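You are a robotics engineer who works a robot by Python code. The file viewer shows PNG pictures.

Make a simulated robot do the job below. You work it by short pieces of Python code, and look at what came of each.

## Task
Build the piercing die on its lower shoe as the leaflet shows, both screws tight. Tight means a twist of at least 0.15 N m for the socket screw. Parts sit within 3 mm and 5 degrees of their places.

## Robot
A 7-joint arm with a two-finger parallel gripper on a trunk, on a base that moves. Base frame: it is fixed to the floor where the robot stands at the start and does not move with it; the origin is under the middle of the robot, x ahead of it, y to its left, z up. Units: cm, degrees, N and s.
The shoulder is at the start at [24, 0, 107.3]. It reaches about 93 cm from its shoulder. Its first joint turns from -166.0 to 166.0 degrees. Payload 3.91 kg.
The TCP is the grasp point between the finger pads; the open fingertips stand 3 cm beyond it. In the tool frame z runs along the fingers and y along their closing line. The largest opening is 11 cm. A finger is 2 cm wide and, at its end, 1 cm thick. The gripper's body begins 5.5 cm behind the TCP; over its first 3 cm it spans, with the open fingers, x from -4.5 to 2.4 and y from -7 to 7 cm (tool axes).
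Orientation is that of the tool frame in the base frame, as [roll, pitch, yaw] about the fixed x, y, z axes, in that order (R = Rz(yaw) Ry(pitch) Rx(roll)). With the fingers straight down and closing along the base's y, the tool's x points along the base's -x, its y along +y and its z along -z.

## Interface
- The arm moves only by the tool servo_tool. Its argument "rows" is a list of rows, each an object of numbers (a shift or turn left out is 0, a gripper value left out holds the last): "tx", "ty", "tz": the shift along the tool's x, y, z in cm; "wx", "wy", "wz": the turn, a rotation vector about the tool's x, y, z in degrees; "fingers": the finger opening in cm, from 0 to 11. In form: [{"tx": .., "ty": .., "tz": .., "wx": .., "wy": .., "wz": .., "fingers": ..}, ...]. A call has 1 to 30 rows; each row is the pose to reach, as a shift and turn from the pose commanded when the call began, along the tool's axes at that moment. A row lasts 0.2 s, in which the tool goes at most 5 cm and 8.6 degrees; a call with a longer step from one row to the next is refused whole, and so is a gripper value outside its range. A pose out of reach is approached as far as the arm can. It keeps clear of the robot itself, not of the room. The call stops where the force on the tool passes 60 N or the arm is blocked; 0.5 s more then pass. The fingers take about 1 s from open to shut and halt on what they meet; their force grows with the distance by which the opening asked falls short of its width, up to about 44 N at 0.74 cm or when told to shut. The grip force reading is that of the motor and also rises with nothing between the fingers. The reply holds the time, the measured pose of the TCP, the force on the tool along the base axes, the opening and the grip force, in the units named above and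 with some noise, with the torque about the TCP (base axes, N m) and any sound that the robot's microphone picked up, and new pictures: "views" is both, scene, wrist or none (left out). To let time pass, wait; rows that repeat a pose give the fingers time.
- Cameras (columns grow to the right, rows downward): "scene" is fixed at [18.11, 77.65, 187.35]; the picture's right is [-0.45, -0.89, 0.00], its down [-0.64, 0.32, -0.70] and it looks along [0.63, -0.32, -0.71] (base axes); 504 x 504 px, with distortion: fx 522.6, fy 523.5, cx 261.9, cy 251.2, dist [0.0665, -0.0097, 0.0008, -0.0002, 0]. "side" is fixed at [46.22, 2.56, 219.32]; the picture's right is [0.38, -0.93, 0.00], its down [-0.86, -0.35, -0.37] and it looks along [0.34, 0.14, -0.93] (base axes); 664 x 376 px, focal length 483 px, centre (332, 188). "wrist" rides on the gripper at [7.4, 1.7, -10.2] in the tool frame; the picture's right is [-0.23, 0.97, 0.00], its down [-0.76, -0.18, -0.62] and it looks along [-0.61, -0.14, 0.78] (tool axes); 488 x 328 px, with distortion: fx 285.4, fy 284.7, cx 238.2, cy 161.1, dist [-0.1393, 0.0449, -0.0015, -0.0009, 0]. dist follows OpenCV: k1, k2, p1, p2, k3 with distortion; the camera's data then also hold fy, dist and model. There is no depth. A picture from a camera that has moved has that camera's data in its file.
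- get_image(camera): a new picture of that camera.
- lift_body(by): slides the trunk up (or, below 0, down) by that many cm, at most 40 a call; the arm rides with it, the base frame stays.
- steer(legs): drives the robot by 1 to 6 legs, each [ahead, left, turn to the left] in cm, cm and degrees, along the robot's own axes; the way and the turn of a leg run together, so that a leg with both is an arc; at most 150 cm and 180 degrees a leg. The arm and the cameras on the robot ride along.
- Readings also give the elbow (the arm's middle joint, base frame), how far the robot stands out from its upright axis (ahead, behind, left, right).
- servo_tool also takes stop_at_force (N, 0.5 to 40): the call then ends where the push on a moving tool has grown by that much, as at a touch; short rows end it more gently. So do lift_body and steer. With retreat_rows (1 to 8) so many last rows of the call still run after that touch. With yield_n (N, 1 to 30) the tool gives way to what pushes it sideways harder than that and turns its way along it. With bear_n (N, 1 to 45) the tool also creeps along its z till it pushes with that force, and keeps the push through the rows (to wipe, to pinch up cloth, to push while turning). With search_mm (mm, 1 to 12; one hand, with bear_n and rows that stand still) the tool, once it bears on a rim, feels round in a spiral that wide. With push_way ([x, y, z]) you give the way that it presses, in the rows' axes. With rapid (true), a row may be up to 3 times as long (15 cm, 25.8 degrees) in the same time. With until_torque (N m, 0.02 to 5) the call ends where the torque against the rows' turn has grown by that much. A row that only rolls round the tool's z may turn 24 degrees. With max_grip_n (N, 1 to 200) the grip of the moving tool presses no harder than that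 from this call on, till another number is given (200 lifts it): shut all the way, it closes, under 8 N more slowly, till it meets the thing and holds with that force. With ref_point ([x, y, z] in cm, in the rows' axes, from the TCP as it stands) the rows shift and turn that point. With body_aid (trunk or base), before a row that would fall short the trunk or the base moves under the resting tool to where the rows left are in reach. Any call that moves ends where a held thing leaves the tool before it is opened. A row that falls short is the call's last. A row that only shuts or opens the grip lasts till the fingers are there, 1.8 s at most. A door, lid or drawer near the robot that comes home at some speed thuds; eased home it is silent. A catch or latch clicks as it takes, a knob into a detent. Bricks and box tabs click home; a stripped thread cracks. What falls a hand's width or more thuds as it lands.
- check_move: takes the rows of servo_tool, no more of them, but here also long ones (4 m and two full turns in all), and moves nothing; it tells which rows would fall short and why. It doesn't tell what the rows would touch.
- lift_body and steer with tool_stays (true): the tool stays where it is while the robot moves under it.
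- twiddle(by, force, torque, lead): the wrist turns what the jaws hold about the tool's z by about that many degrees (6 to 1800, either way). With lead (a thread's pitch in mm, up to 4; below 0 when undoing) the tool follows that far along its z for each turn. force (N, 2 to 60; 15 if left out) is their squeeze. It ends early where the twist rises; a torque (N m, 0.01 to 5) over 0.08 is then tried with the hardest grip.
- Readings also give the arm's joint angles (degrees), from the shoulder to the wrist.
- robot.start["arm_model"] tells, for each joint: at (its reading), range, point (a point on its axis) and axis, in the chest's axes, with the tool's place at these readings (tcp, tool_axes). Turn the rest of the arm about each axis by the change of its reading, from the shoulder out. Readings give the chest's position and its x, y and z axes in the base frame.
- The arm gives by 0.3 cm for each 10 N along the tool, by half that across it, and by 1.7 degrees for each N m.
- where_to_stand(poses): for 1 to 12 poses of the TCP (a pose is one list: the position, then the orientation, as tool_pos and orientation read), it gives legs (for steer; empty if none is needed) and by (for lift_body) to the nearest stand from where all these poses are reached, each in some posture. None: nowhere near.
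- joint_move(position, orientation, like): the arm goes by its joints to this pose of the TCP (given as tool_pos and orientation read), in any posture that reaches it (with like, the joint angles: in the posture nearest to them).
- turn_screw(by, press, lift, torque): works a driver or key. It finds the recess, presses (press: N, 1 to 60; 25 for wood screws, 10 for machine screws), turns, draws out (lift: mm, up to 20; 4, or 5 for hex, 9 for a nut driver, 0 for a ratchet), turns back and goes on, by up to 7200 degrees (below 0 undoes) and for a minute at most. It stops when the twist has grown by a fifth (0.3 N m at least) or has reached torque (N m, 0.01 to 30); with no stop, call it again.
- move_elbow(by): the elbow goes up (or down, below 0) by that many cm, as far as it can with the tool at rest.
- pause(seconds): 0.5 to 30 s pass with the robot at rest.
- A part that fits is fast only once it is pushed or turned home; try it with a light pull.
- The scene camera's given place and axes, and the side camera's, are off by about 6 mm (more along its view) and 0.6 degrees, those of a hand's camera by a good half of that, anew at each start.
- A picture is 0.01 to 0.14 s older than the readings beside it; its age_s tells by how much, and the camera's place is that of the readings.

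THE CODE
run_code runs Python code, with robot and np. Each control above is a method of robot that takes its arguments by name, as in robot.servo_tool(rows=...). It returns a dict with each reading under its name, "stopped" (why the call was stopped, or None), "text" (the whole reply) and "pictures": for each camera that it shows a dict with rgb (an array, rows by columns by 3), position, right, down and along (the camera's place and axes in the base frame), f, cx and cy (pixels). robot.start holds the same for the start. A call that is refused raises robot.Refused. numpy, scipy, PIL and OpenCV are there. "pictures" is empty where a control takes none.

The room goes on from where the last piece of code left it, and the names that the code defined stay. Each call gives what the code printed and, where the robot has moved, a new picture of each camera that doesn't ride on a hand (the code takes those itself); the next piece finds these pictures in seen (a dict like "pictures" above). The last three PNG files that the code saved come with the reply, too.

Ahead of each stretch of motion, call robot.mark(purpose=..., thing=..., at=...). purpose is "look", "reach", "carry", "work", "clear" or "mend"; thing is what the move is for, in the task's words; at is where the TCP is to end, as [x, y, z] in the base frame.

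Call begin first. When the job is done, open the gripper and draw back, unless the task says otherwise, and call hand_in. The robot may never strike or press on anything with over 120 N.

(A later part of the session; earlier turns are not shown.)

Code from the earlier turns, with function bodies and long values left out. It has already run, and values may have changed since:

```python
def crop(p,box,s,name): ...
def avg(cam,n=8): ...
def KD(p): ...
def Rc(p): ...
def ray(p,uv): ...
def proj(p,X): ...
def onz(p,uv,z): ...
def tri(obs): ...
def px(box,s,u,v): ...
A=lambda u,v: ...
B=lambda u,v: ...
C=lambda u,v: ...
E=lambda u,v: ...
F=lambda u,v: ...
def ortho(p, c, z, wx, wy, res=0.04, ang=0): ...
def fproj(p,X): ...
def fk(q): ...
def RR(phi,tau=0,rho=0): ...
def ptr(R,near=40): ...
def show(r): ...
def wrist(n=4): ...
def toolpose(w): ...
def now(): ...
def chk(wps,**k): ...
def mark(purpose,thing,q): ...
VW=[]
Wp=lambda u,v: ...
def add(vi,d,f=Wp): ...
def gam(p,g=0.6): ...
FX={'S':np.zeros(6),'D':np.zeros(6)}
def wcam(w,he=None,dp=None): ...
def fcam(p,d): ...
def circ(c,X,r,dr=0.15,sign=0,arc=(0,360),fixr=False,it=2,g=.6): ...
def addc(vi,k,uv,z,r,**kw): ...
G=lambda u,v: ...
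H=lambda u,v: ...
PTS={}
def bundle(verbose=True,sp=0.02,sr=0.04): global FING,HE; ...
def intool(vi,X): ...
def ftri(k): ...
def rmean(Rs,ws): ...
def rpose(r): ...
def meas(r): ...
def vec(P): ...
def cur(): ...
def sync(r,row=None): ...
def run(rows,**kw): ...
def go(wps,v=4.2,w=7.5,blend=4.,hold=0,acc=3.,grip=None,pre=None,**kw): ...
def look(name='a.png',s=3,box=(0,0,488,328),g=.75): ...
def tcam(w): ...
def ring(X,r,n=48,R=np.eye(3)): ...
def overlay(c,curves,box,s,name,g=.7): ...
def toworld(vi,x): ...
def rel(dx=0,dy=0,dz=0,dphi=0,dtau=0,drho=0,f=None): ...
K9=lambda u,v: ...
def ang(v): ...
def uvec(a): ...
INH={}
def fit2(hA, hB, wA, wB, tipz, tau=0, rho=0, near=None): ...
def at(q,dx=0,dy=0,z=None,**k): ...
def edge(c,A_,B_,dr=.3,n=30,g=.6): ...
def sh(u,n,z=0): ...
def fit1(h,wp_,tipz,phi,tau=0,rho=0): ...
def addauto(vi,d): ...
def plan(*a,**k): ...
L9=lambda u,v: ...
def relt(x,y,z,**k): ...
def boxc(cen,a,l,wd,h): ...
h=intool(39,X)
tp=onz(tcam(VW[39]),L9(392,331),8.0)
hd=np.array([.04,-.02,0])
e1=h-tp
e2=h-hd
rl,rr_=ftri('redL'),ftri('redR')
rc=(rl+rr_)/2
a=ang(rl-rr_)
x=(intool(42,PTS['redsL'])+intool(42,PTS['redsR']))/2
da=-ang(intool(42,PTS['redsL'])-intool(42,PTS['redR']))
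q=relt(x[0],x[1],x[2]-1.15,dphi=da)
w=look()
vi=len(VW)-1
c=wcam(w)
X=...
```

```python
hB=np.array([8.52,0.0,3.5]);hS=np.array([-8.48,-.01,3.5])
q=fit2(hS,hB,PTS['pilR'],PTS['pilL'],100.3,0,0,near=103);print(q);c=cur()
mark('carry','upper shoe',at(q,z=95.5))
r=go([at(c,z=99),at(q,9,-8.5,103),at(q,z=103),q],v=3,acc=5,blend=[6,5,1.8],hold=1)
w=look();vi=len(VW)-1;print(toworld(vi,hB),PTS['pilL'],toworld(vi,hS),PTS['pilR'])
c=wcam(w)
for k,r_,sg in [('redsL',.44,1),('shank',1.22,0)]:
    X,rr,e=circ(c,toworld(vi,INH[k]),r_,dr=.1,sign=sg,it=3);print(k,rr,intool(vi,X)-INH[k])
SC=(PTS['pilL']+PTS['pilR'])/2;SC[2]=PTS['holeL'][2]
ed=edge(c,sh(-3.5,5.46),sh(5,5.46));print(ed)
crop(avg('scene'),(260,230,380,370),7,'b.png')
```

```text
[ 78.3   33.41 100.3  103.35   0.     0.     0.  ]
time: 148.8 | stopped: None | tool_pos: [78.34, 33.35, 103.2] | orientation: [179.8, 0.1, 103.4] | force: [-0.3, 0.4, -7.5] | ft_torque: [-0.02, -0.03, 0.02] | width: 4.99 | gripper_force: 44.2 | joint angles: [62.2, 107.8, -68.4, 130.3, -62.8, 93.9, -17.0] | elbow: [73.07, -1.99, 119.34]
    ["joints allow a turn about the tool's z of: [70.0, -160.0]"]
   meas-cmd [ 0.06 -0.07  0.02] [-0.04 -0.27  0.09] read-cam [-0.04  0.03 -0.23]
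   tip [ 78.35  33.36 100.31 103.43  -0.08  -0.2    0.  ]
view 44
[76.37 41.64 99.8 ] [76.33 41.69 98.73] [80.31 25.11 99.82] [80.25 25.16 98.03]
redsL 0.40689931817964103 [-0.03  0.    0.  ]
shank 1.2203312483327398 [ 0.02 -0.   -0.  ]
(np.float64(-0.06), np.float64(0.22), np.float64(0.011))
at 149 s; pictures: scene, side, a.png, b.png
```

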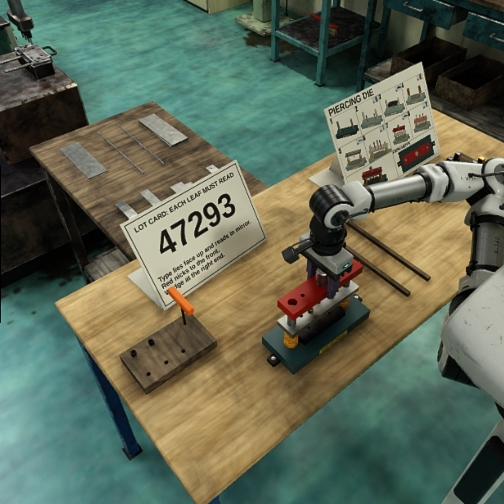

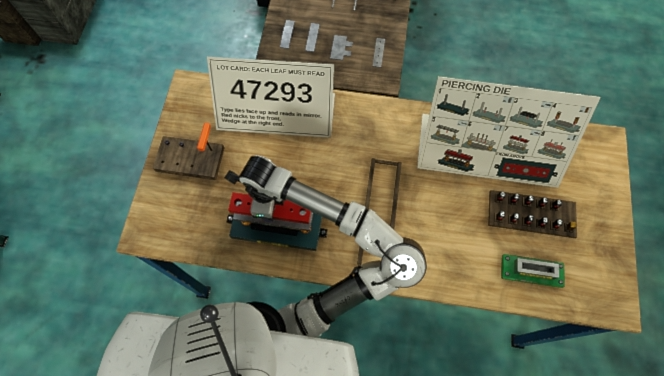

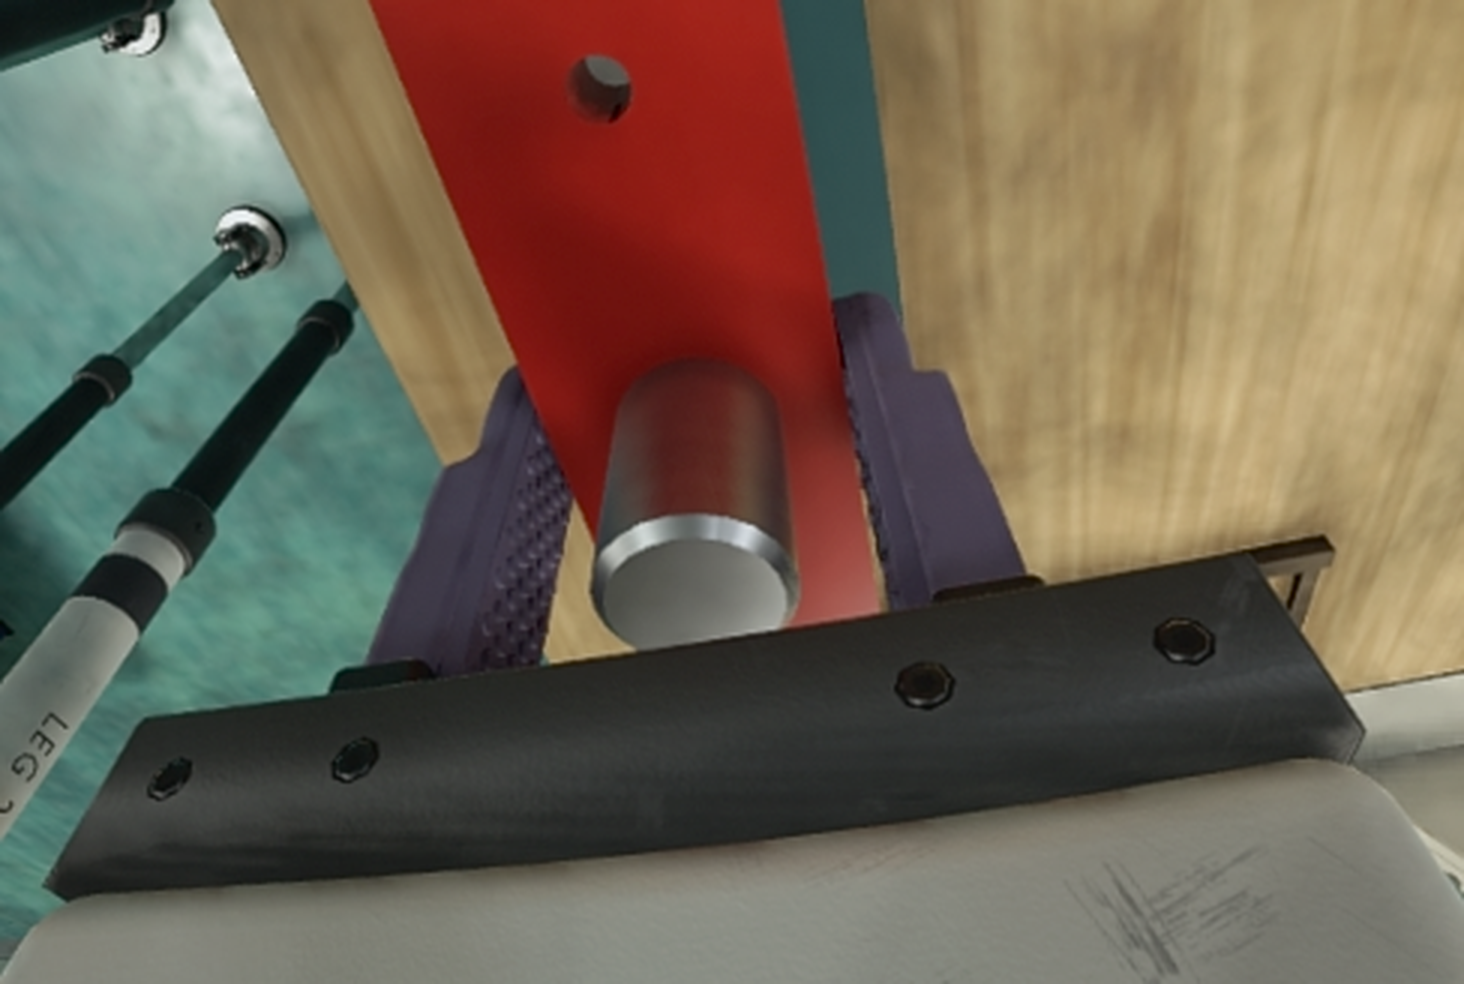

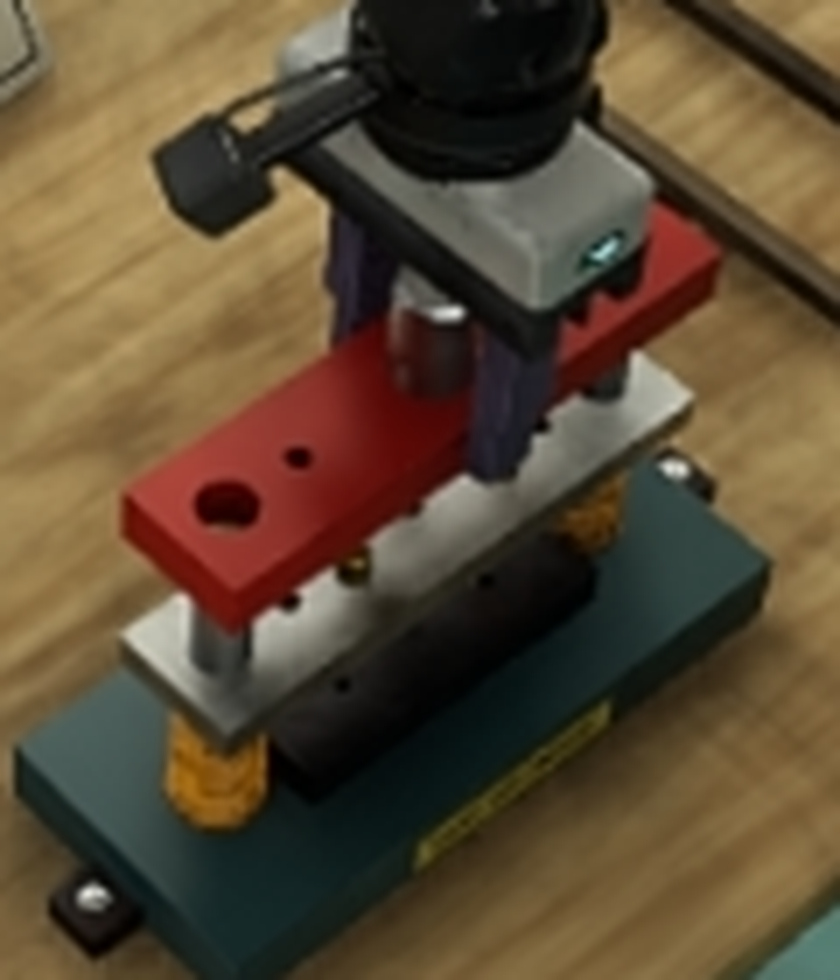

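```python
r=go([rel(-.11,.04,-.3,-.05),rel(-.14,.03,-5.35,-.05)],v=.4,blend=.2,acc=2,stop_at_force=14)
w=look();vi=len(VW)-1;print(toworld(vi,hB),toworld(vi,hS))
crop(avg('scene'),(260,240,380,380),7,'b.png')
```

```text
time: 152.7 | stopped: stopped in row 16: the force on the tool changed by as much as was asked; the commanded pose now lies on the row's line, as far along as the tool got | tool_pos: [78.32, 33.45, 98.49] | orientation: [179.8, 0.1, 103.4] | force: [2.8, -2.9, -4.7] | ft_torque: [-0.04, 0.0, 0.02] | width: 4.99 | gripper_force: 44.0 | joint angles: [62.0, 105.1, -75.0, 133.9, -69.0, 89.9, -15.5] | elbow: [73.83, -2.61, 117.66]
    ["joints allow a turn about the tool's z of: [190.0, -160.0]", "stopped in row 16: the force on the tool changed by as much as was asked; the commanded pose now lies on the row's line, as far along as the tool got"]
   tip [ 78.25  33.45  95.54 103.45  -0.03  -0.18   0.  ]
view 45
[76.27 41.74 95.04] [80.21 25.2  95.04]
at 153 s; pictures: scene, side, a.png, b.png
```

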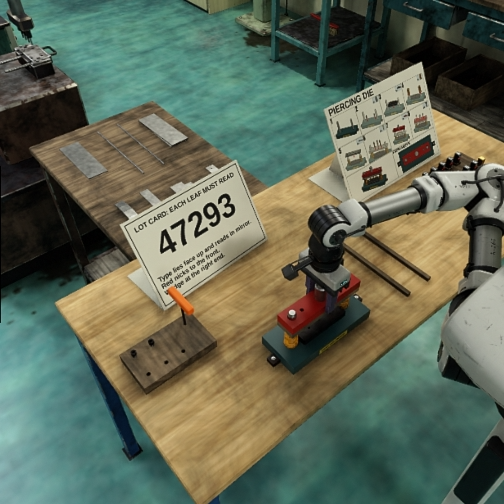

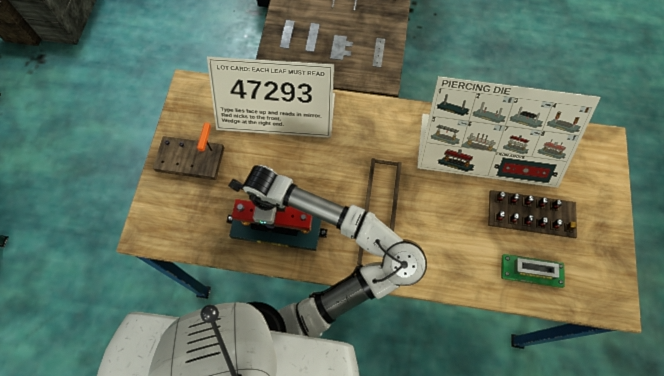

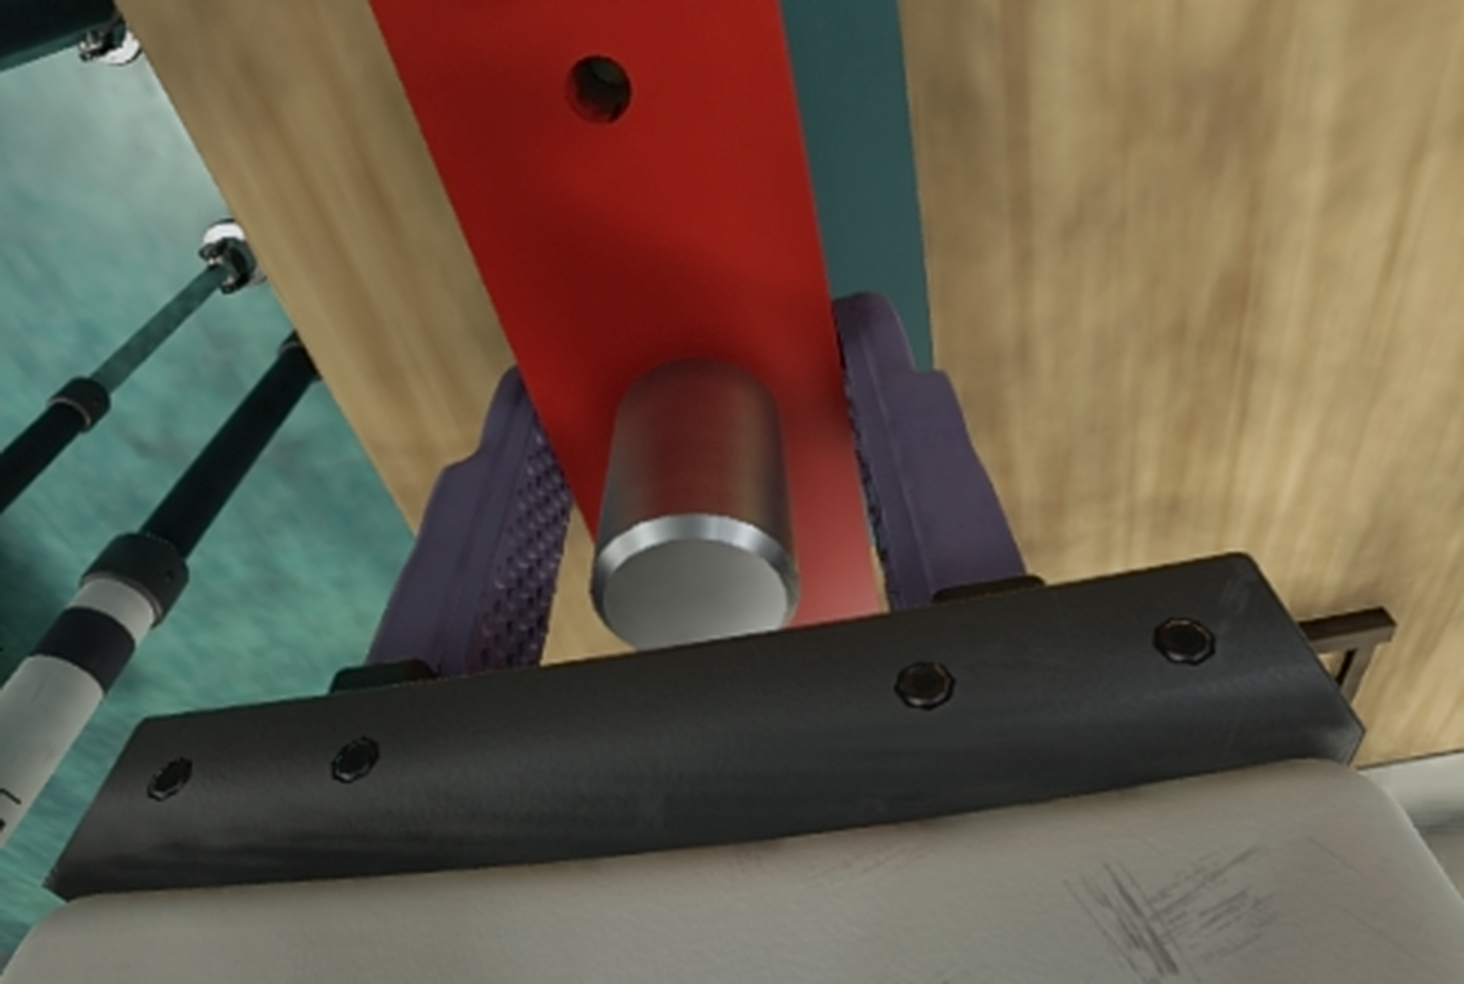

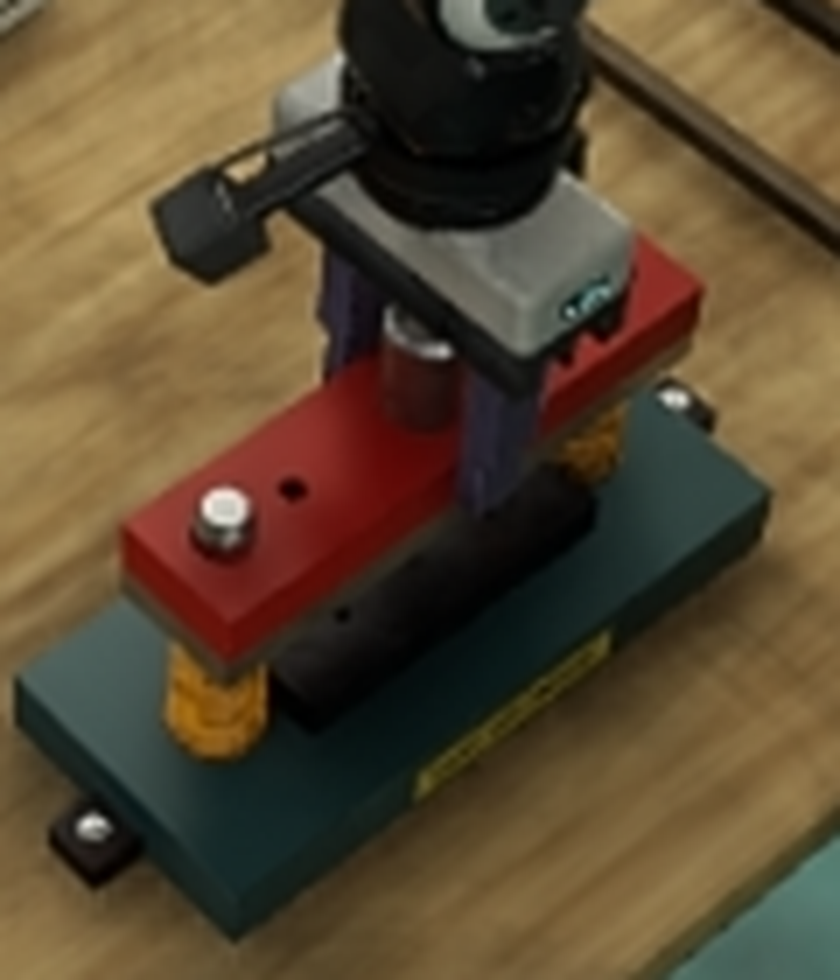

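```python
c=cur();mark('clear','upper shoe',c)
run([{'fingers':6.2}])
w=look('b.png');vi=len(VW)-1
X=toworld(vi,INH['redsL']);print(X);X[2]=97.35;addc(vi,'uL',X,0,.43,sign=1,dr=.15,it=3)
p=PTS['s1'];q=np.array([p[0],p[1],88.25,103,0,0,2.6]);mark('reach','socket screw',q)
c=cur()
r=go([at(c,z=105),at(q,z=101.5),q],blend=[2.5,4],hold=1)
w=look();vi=len(VW)-1;c=wcam(w)
X,rr,e=circ(c,PTS['s1'],.66,dr=.2,fixr=True,arc=(-190,10),sign=1);hd=intool(vi,X);print(X,e,hd)
overlay(c,[ring(X,.65),ring(X-[0,0,.8],.65),ring(X*[1,1,0]+[0,0,87.4],.4)],(195,85,275,160),10,'c.png',g=.5)
```

```text
time: 154.3 | stopped: None | tool_pos: [78.34, 33.46, 98.49] | orientation: [179.8, 0.1, 103.4] | force: [0.6, 0.1, -0.4] | ft_torque: [-0.02, 0.0, 0.02] | width: 6.22 | gripper_force: 0.1 | joint angles: [62.0, 105.1, -75.0, 133.8, -69.1, 89.9, -15.5] | elbow: [73.83, -2.61, 117.66]
    ['mean force: [-0.14, -0.28, -1.25]', "joints allow a turn about the tool's z of: [190.0, -160.0]"]
   meas-cmd [0.01 0.01 0.  ] [ 0.01 -0.   -0.  ] read-cam [ 0.17 -0.01 -0.11]
   tip [ 78.26  33.46  95.54 103.45  -0.03  -0.18   6.2 ]
view 46
[76.95 38.94 97.38]
46 uL [76.94 38.94 97.35] r 0.436 e 0.007 moved [-0.02 -0.01]
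time: 158.3 | stopped: None | tool_pos: [89.2, 74.22, 90.94] | orientation: [-179.7, 0.1, 102.8] | force: [-0.1, 0.4, 0.1] | ft_torque: [0.0, 0.0, 0.02] | width: 2.58 | gripper_force: 0.1 | joint angles: [-12.4, 97.4, -97.5, 51.9, -79.3, 88.9, -25.1] | elbow: [78.12, 40.16, 111.78]
    ["joints allow a turn about the tool's z of: [200.0, -140.0]"]
   meas-cmd [ 0.06 -0.17 -0.27] [-0.23  0.3  -0.11] read-cam [ 0.11 -0.21 -0.08]
   tip [ 89.11  74.37  88.07 102.91  -0.13   0.28   2.6 ]
view 47
[88.94 74.52 88.98] 0.009491546937453577 [ 0.17 -0.14  2.09]
at 158 s; pictures: scene, side, b.png, a.png, c.png
```

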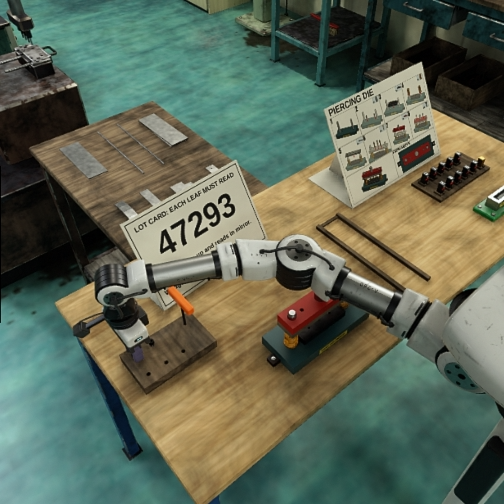

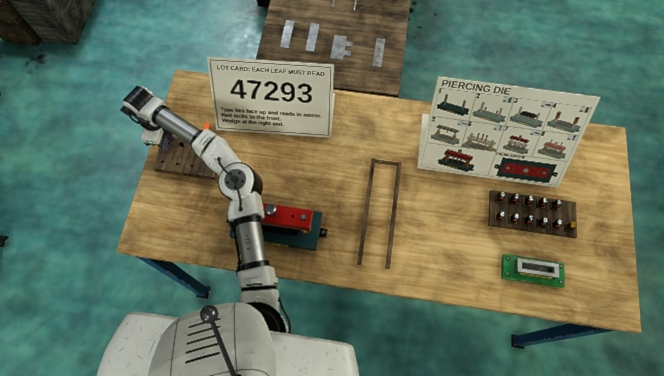

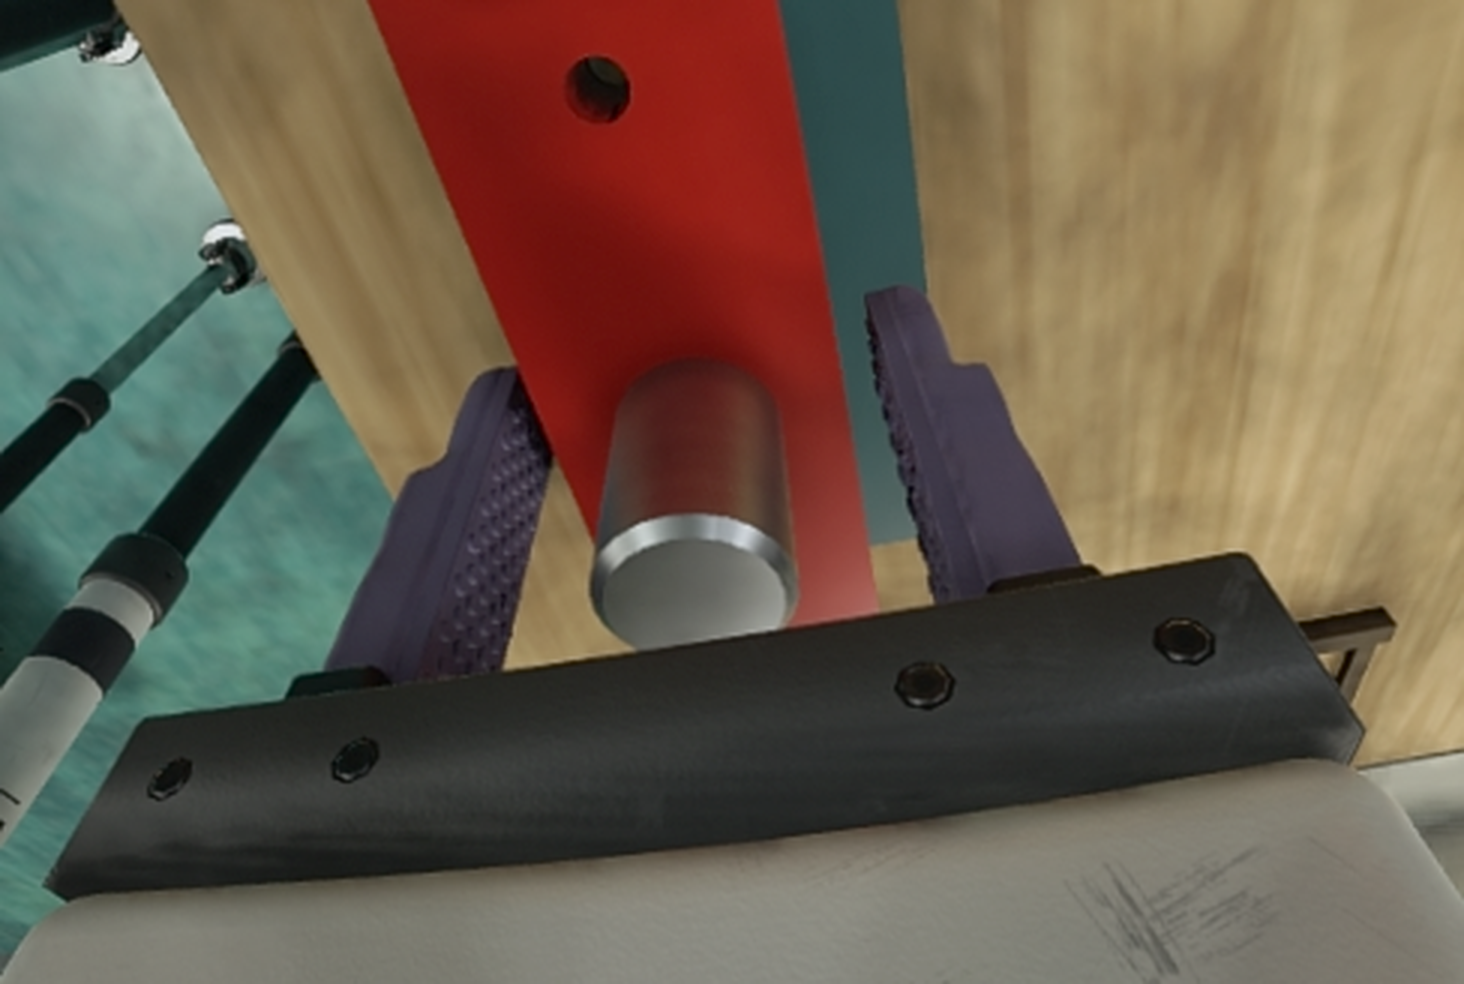

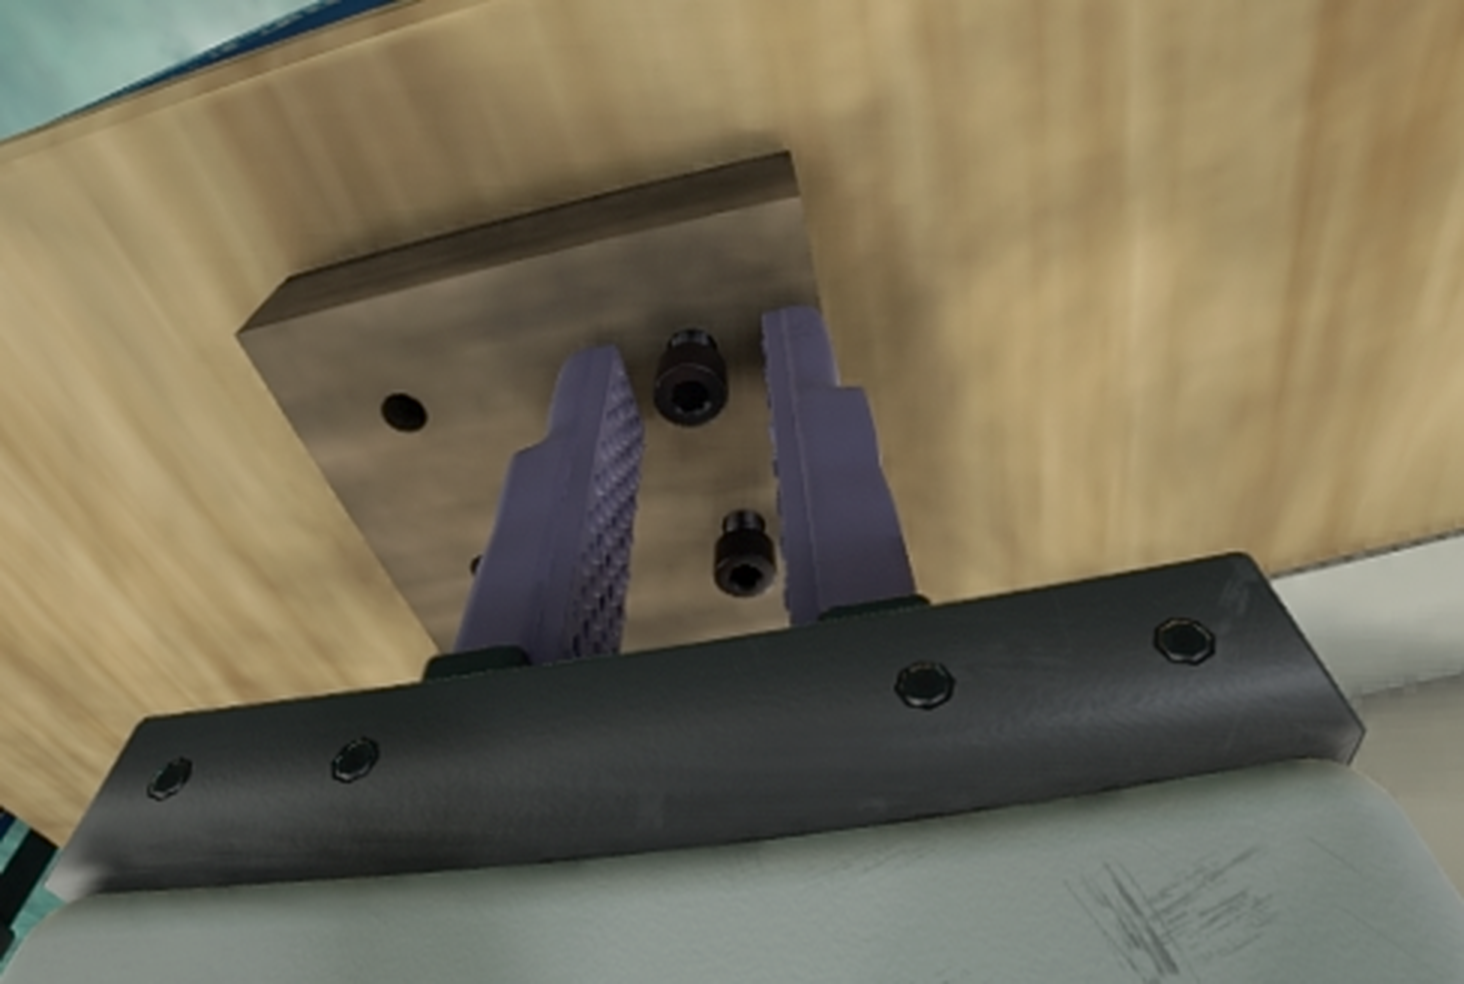

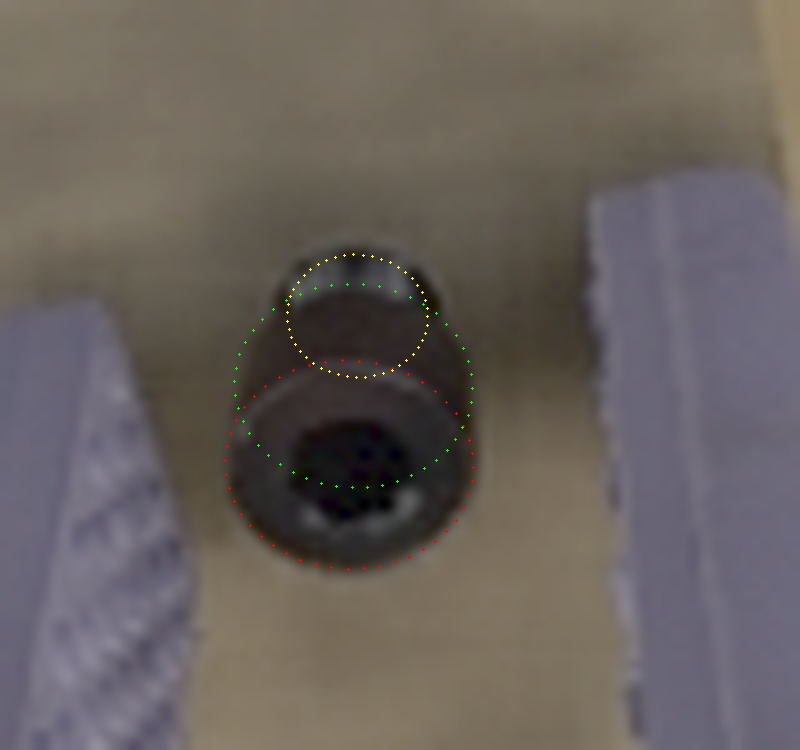

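```python
addc(47,'s1',X,0,.66,dr=.1,fixr=True,arc=(-190,10),sign=1);addc(47,'s2',Wp(745,575),88.97,.66,dr=.1,fixr=True,arc=(-190,10),sign=1);addc(47,'p1h',Wp(404,412),87.4,.47,sign=1,dr=.1)
uL=np.array([76.95,38.93,97.35]);uR=uL+11.21*uvec(-76.65)
m={'tx':.12,'ty':-.12,'tz':-.05}
r=run([m,dict(m,fingers=0)]);assert 1.0<r['width']<1.35
w=look('c.png',box=(190,70,290,160),s=8,g=.5)
q=fit1(np.array([.05,0,6]),uR,100.9,103,-.1,0);c=cur();mark('carry','socket screw',at(q,z=98))
r=go([at(c,z=102.5),at(q,2.5,11,106),at(q,z=106),q],blend=[4,3,2.2],hold=1)
w=look('b.png');vi=len(VW)-1
crop(gam(w,.5),(190,70,290,160),10,'a.png')
```

```text
47 s1 [88.95 74.51 88.98] r 0.660 e 0.010 moved [ 0. -0.]
47 s2 [89.99 70.08 88.97] r 0.660 e 0.010 moved [-0.01  0.01]
47 p1h [83.04 73.09 87.4 ] r 0.462 e 0.005 moved [-0.02 -0.02]
time: 159.2 | stopped: None | tool_pos: [89.13, 74.43, 91.02] | orientation: [-179.7, 0.1, 102.8] | force: [-0.2, 0.3, 0.9] | ft_torque: [-0.02, -0.02, 0.01] | width: 1.23 | gripper_force: 43.8 | joint angles: [-12.5, 97.5, -97.5, 52.1, -79.2, 89.0, -24.9] | elbow: [78.22, 39.95, 111.45]
    ["joints allow a turn about the tool's z of: [200.0, -140.0]"]
   meas-cmd [ 0.07 -0.16 -0.16] [-0.15  0.3  -0.13] read-cam [ 0.2  0.1 -0.1]
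   tip [ 88.99  74.43  88.13 102.88  -0.09   0.33   0.  ]
view 48
time: 163.4 | stopped: None | tool_pos: [79.87, 28.2, 103.67] | orientation: [-179.7, 0.1, 102.9] | force: [-0.2, 0.2, -0.2] | ft_torque: [0.05, 0.01, -0.02] | width: 1.23 | gripper_force: 43.7 | joint angles: [70.6, 105.3, -66.6, 130.0, -63.0, 97.3, -24.5] | elbow: [69.66, -6.22, 118.12]
    ["joints allow a turn about the tool's z of: [60.0, -150.0]"]
   meas-cmd [ 0.21  0.15 -0.15] [ 0.    0.23 -0.11] read-cam [ 0.23  0.12 -0.15]
   tip [ 79.67  28.08 100.8  102.91  -0.06   0.18   0.  ]
view 49
at 163 s; pictures: scene, side, c.png, b.png, a.png
```

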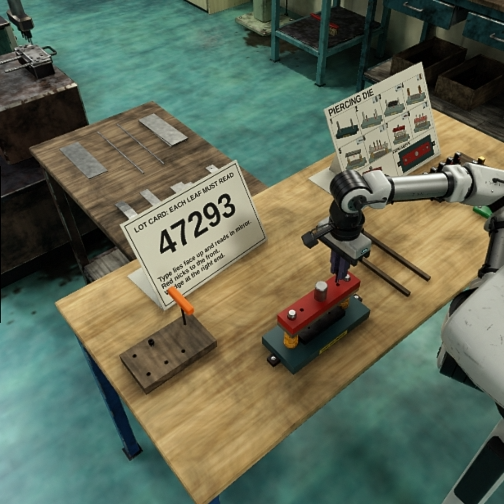

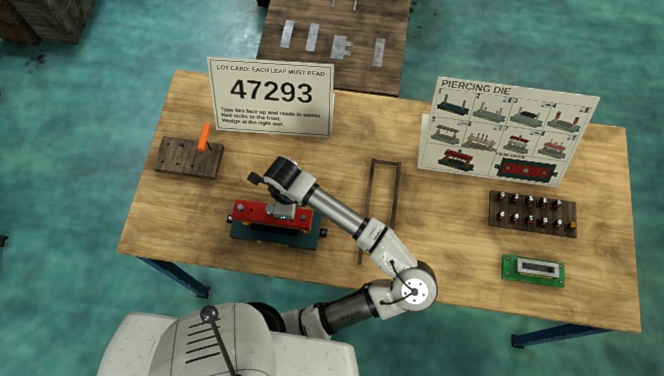

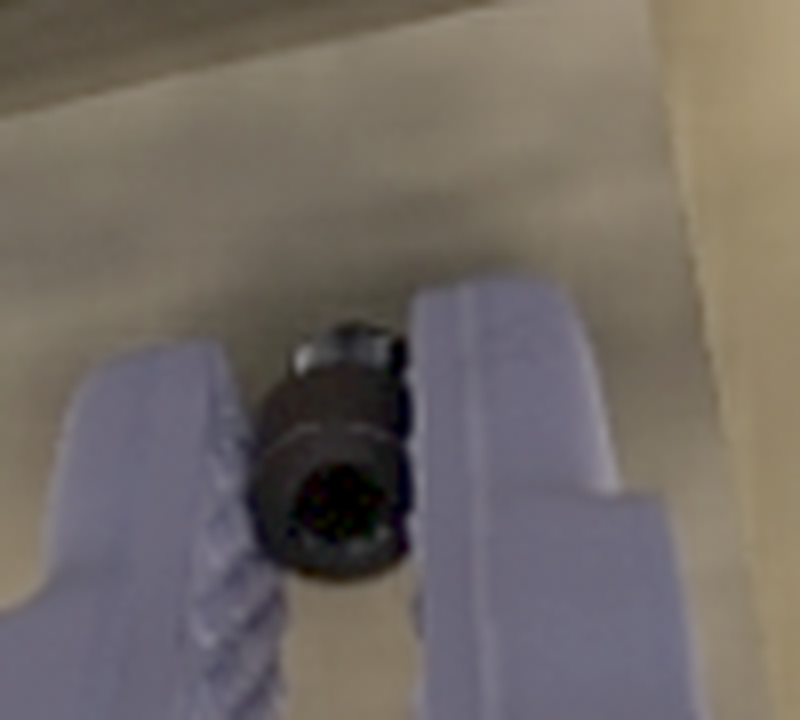

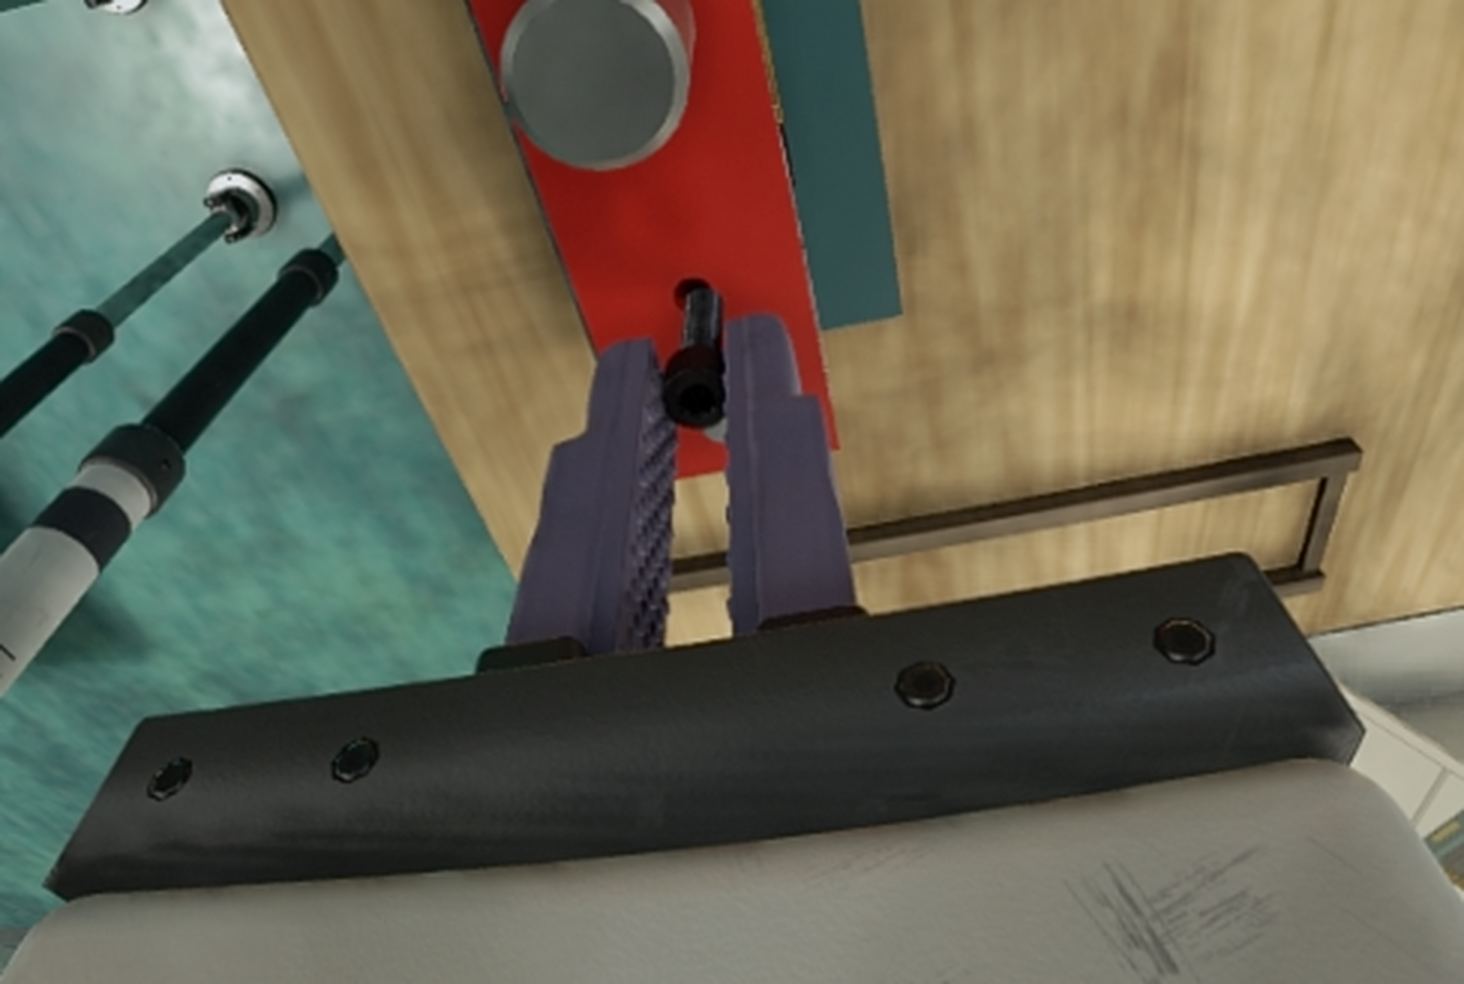

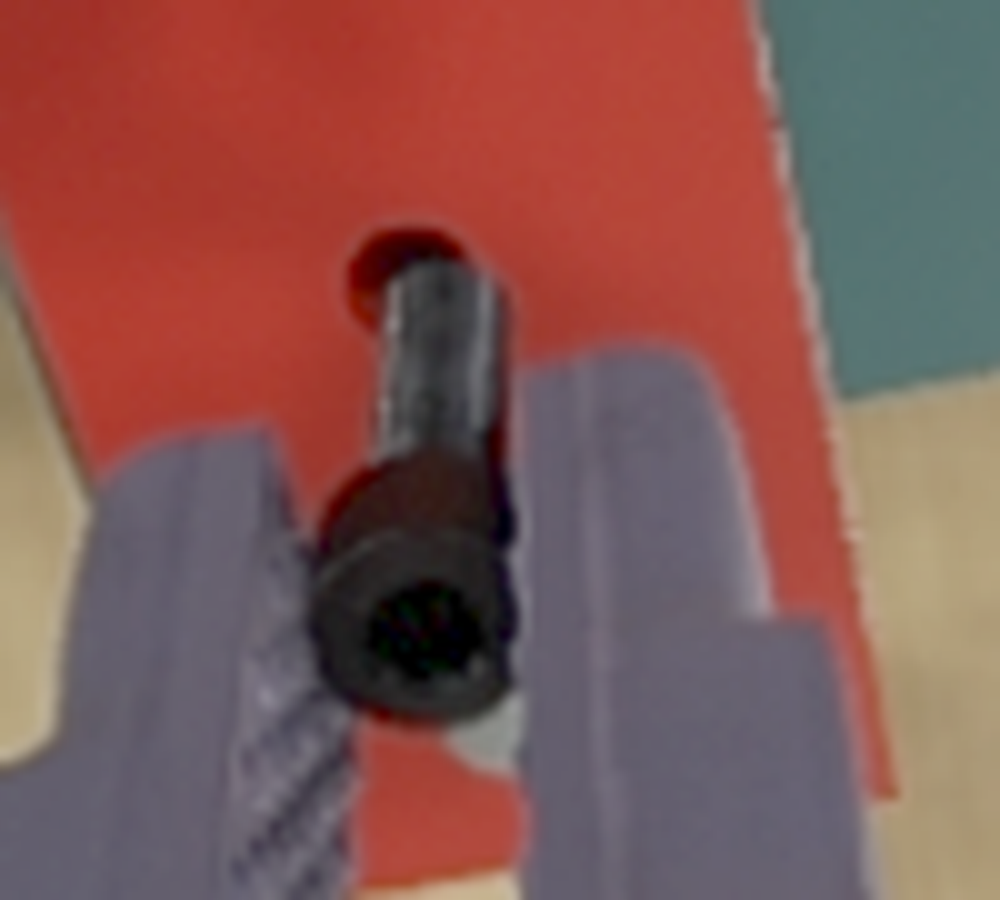

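```python
M10=lambda u,v:px((190,70),10,u,v)
X=addc(49,'uR',M10(411,287),97.35,.435,sign=1,dr=.08,fixr=True,arc=(50,215));h=intool(49,X);print(h)
t=tcam(VW[49]);print('head',onz(t,M10(426,627),2.15))
for z in (5.4,5.6,5.8,5.95): print(onz(t,M10(446,311),z))
Sn=avg('scene');Sc=fcam(Sn,FX['S'])
overlay(Sc,[ring(toworld(49,[.05,0,5.9]),.4),ring(X,.43),ring(toworld(49,[.05,0,5.4]),.4)],(320,260,360,300),20,'a.png')
```

```text
49 uR [79.46 27.98 97.35] r 0.435 e 0.008 moved [ 0.01 -0.01]
[-0.05 -0.22  6.45]
head [ 0.05 -0.03  2.15]
[0.25 0.09 5.4 ]
[0.15 0.07 5.6 ]
[0.05 0.04 5.8 ]
[-0.02  0.02  5.95]
at 163 s; pictures: a.png
```

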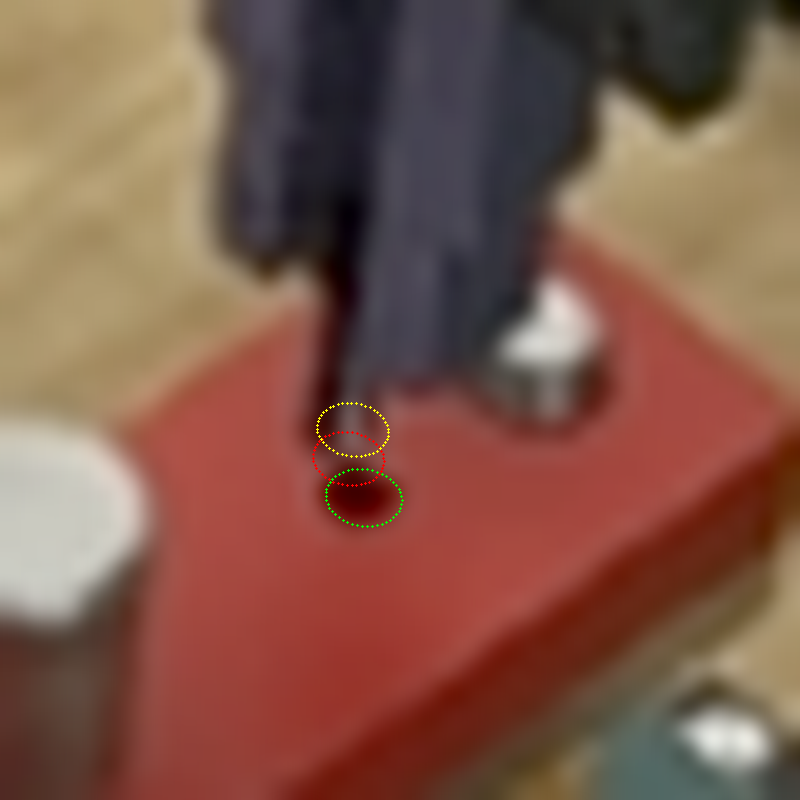

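```python
r=go([relt(-.13,-.25,.15),relt(-.13,-.25,1),relt(-.11,-.22,3.45)],v=.3,blend=.1,acc=1.5,stop_at_force=6)
w=look('b.png');vi=len(VW)-1
crop(gam(w,.5),(190,70,290,160),10,'a.png')
```

```text
time: 166.9 | stopped: stopped in row 14: the force on the tool changed by as much as was asked; the commanded pose now lies on the row's line, as far along as the tool got | tool_pos: [79.53, 27.77, 100.54] | orientation: [179.8, 0.1, 102.7] | force: [4.1, 1.5, -0.3] | ft_torque: [-0.05, 0.02, -0.01] | width: 1.22 | gripper_force: 43.7 | joint angles: [71.4, 103.1, -70.3, 133.3, -67.2, 94.7, -23.6] | elbow: [69.7, -6.61, 116.89]
    ["joints allow a turn about the tool's z of: [70.0, -150.0]", "stopped in row 14: the force on the tool changed by as much as was asked; the commanded pose now lies on the row's line, as far along as the tool got"]
   tip [ 79.48  27.78  97.57 102.73  -0.11  -0.14   0.  ]
view 50
at 167 s; pictures: scene, side, b.png, a.png
```

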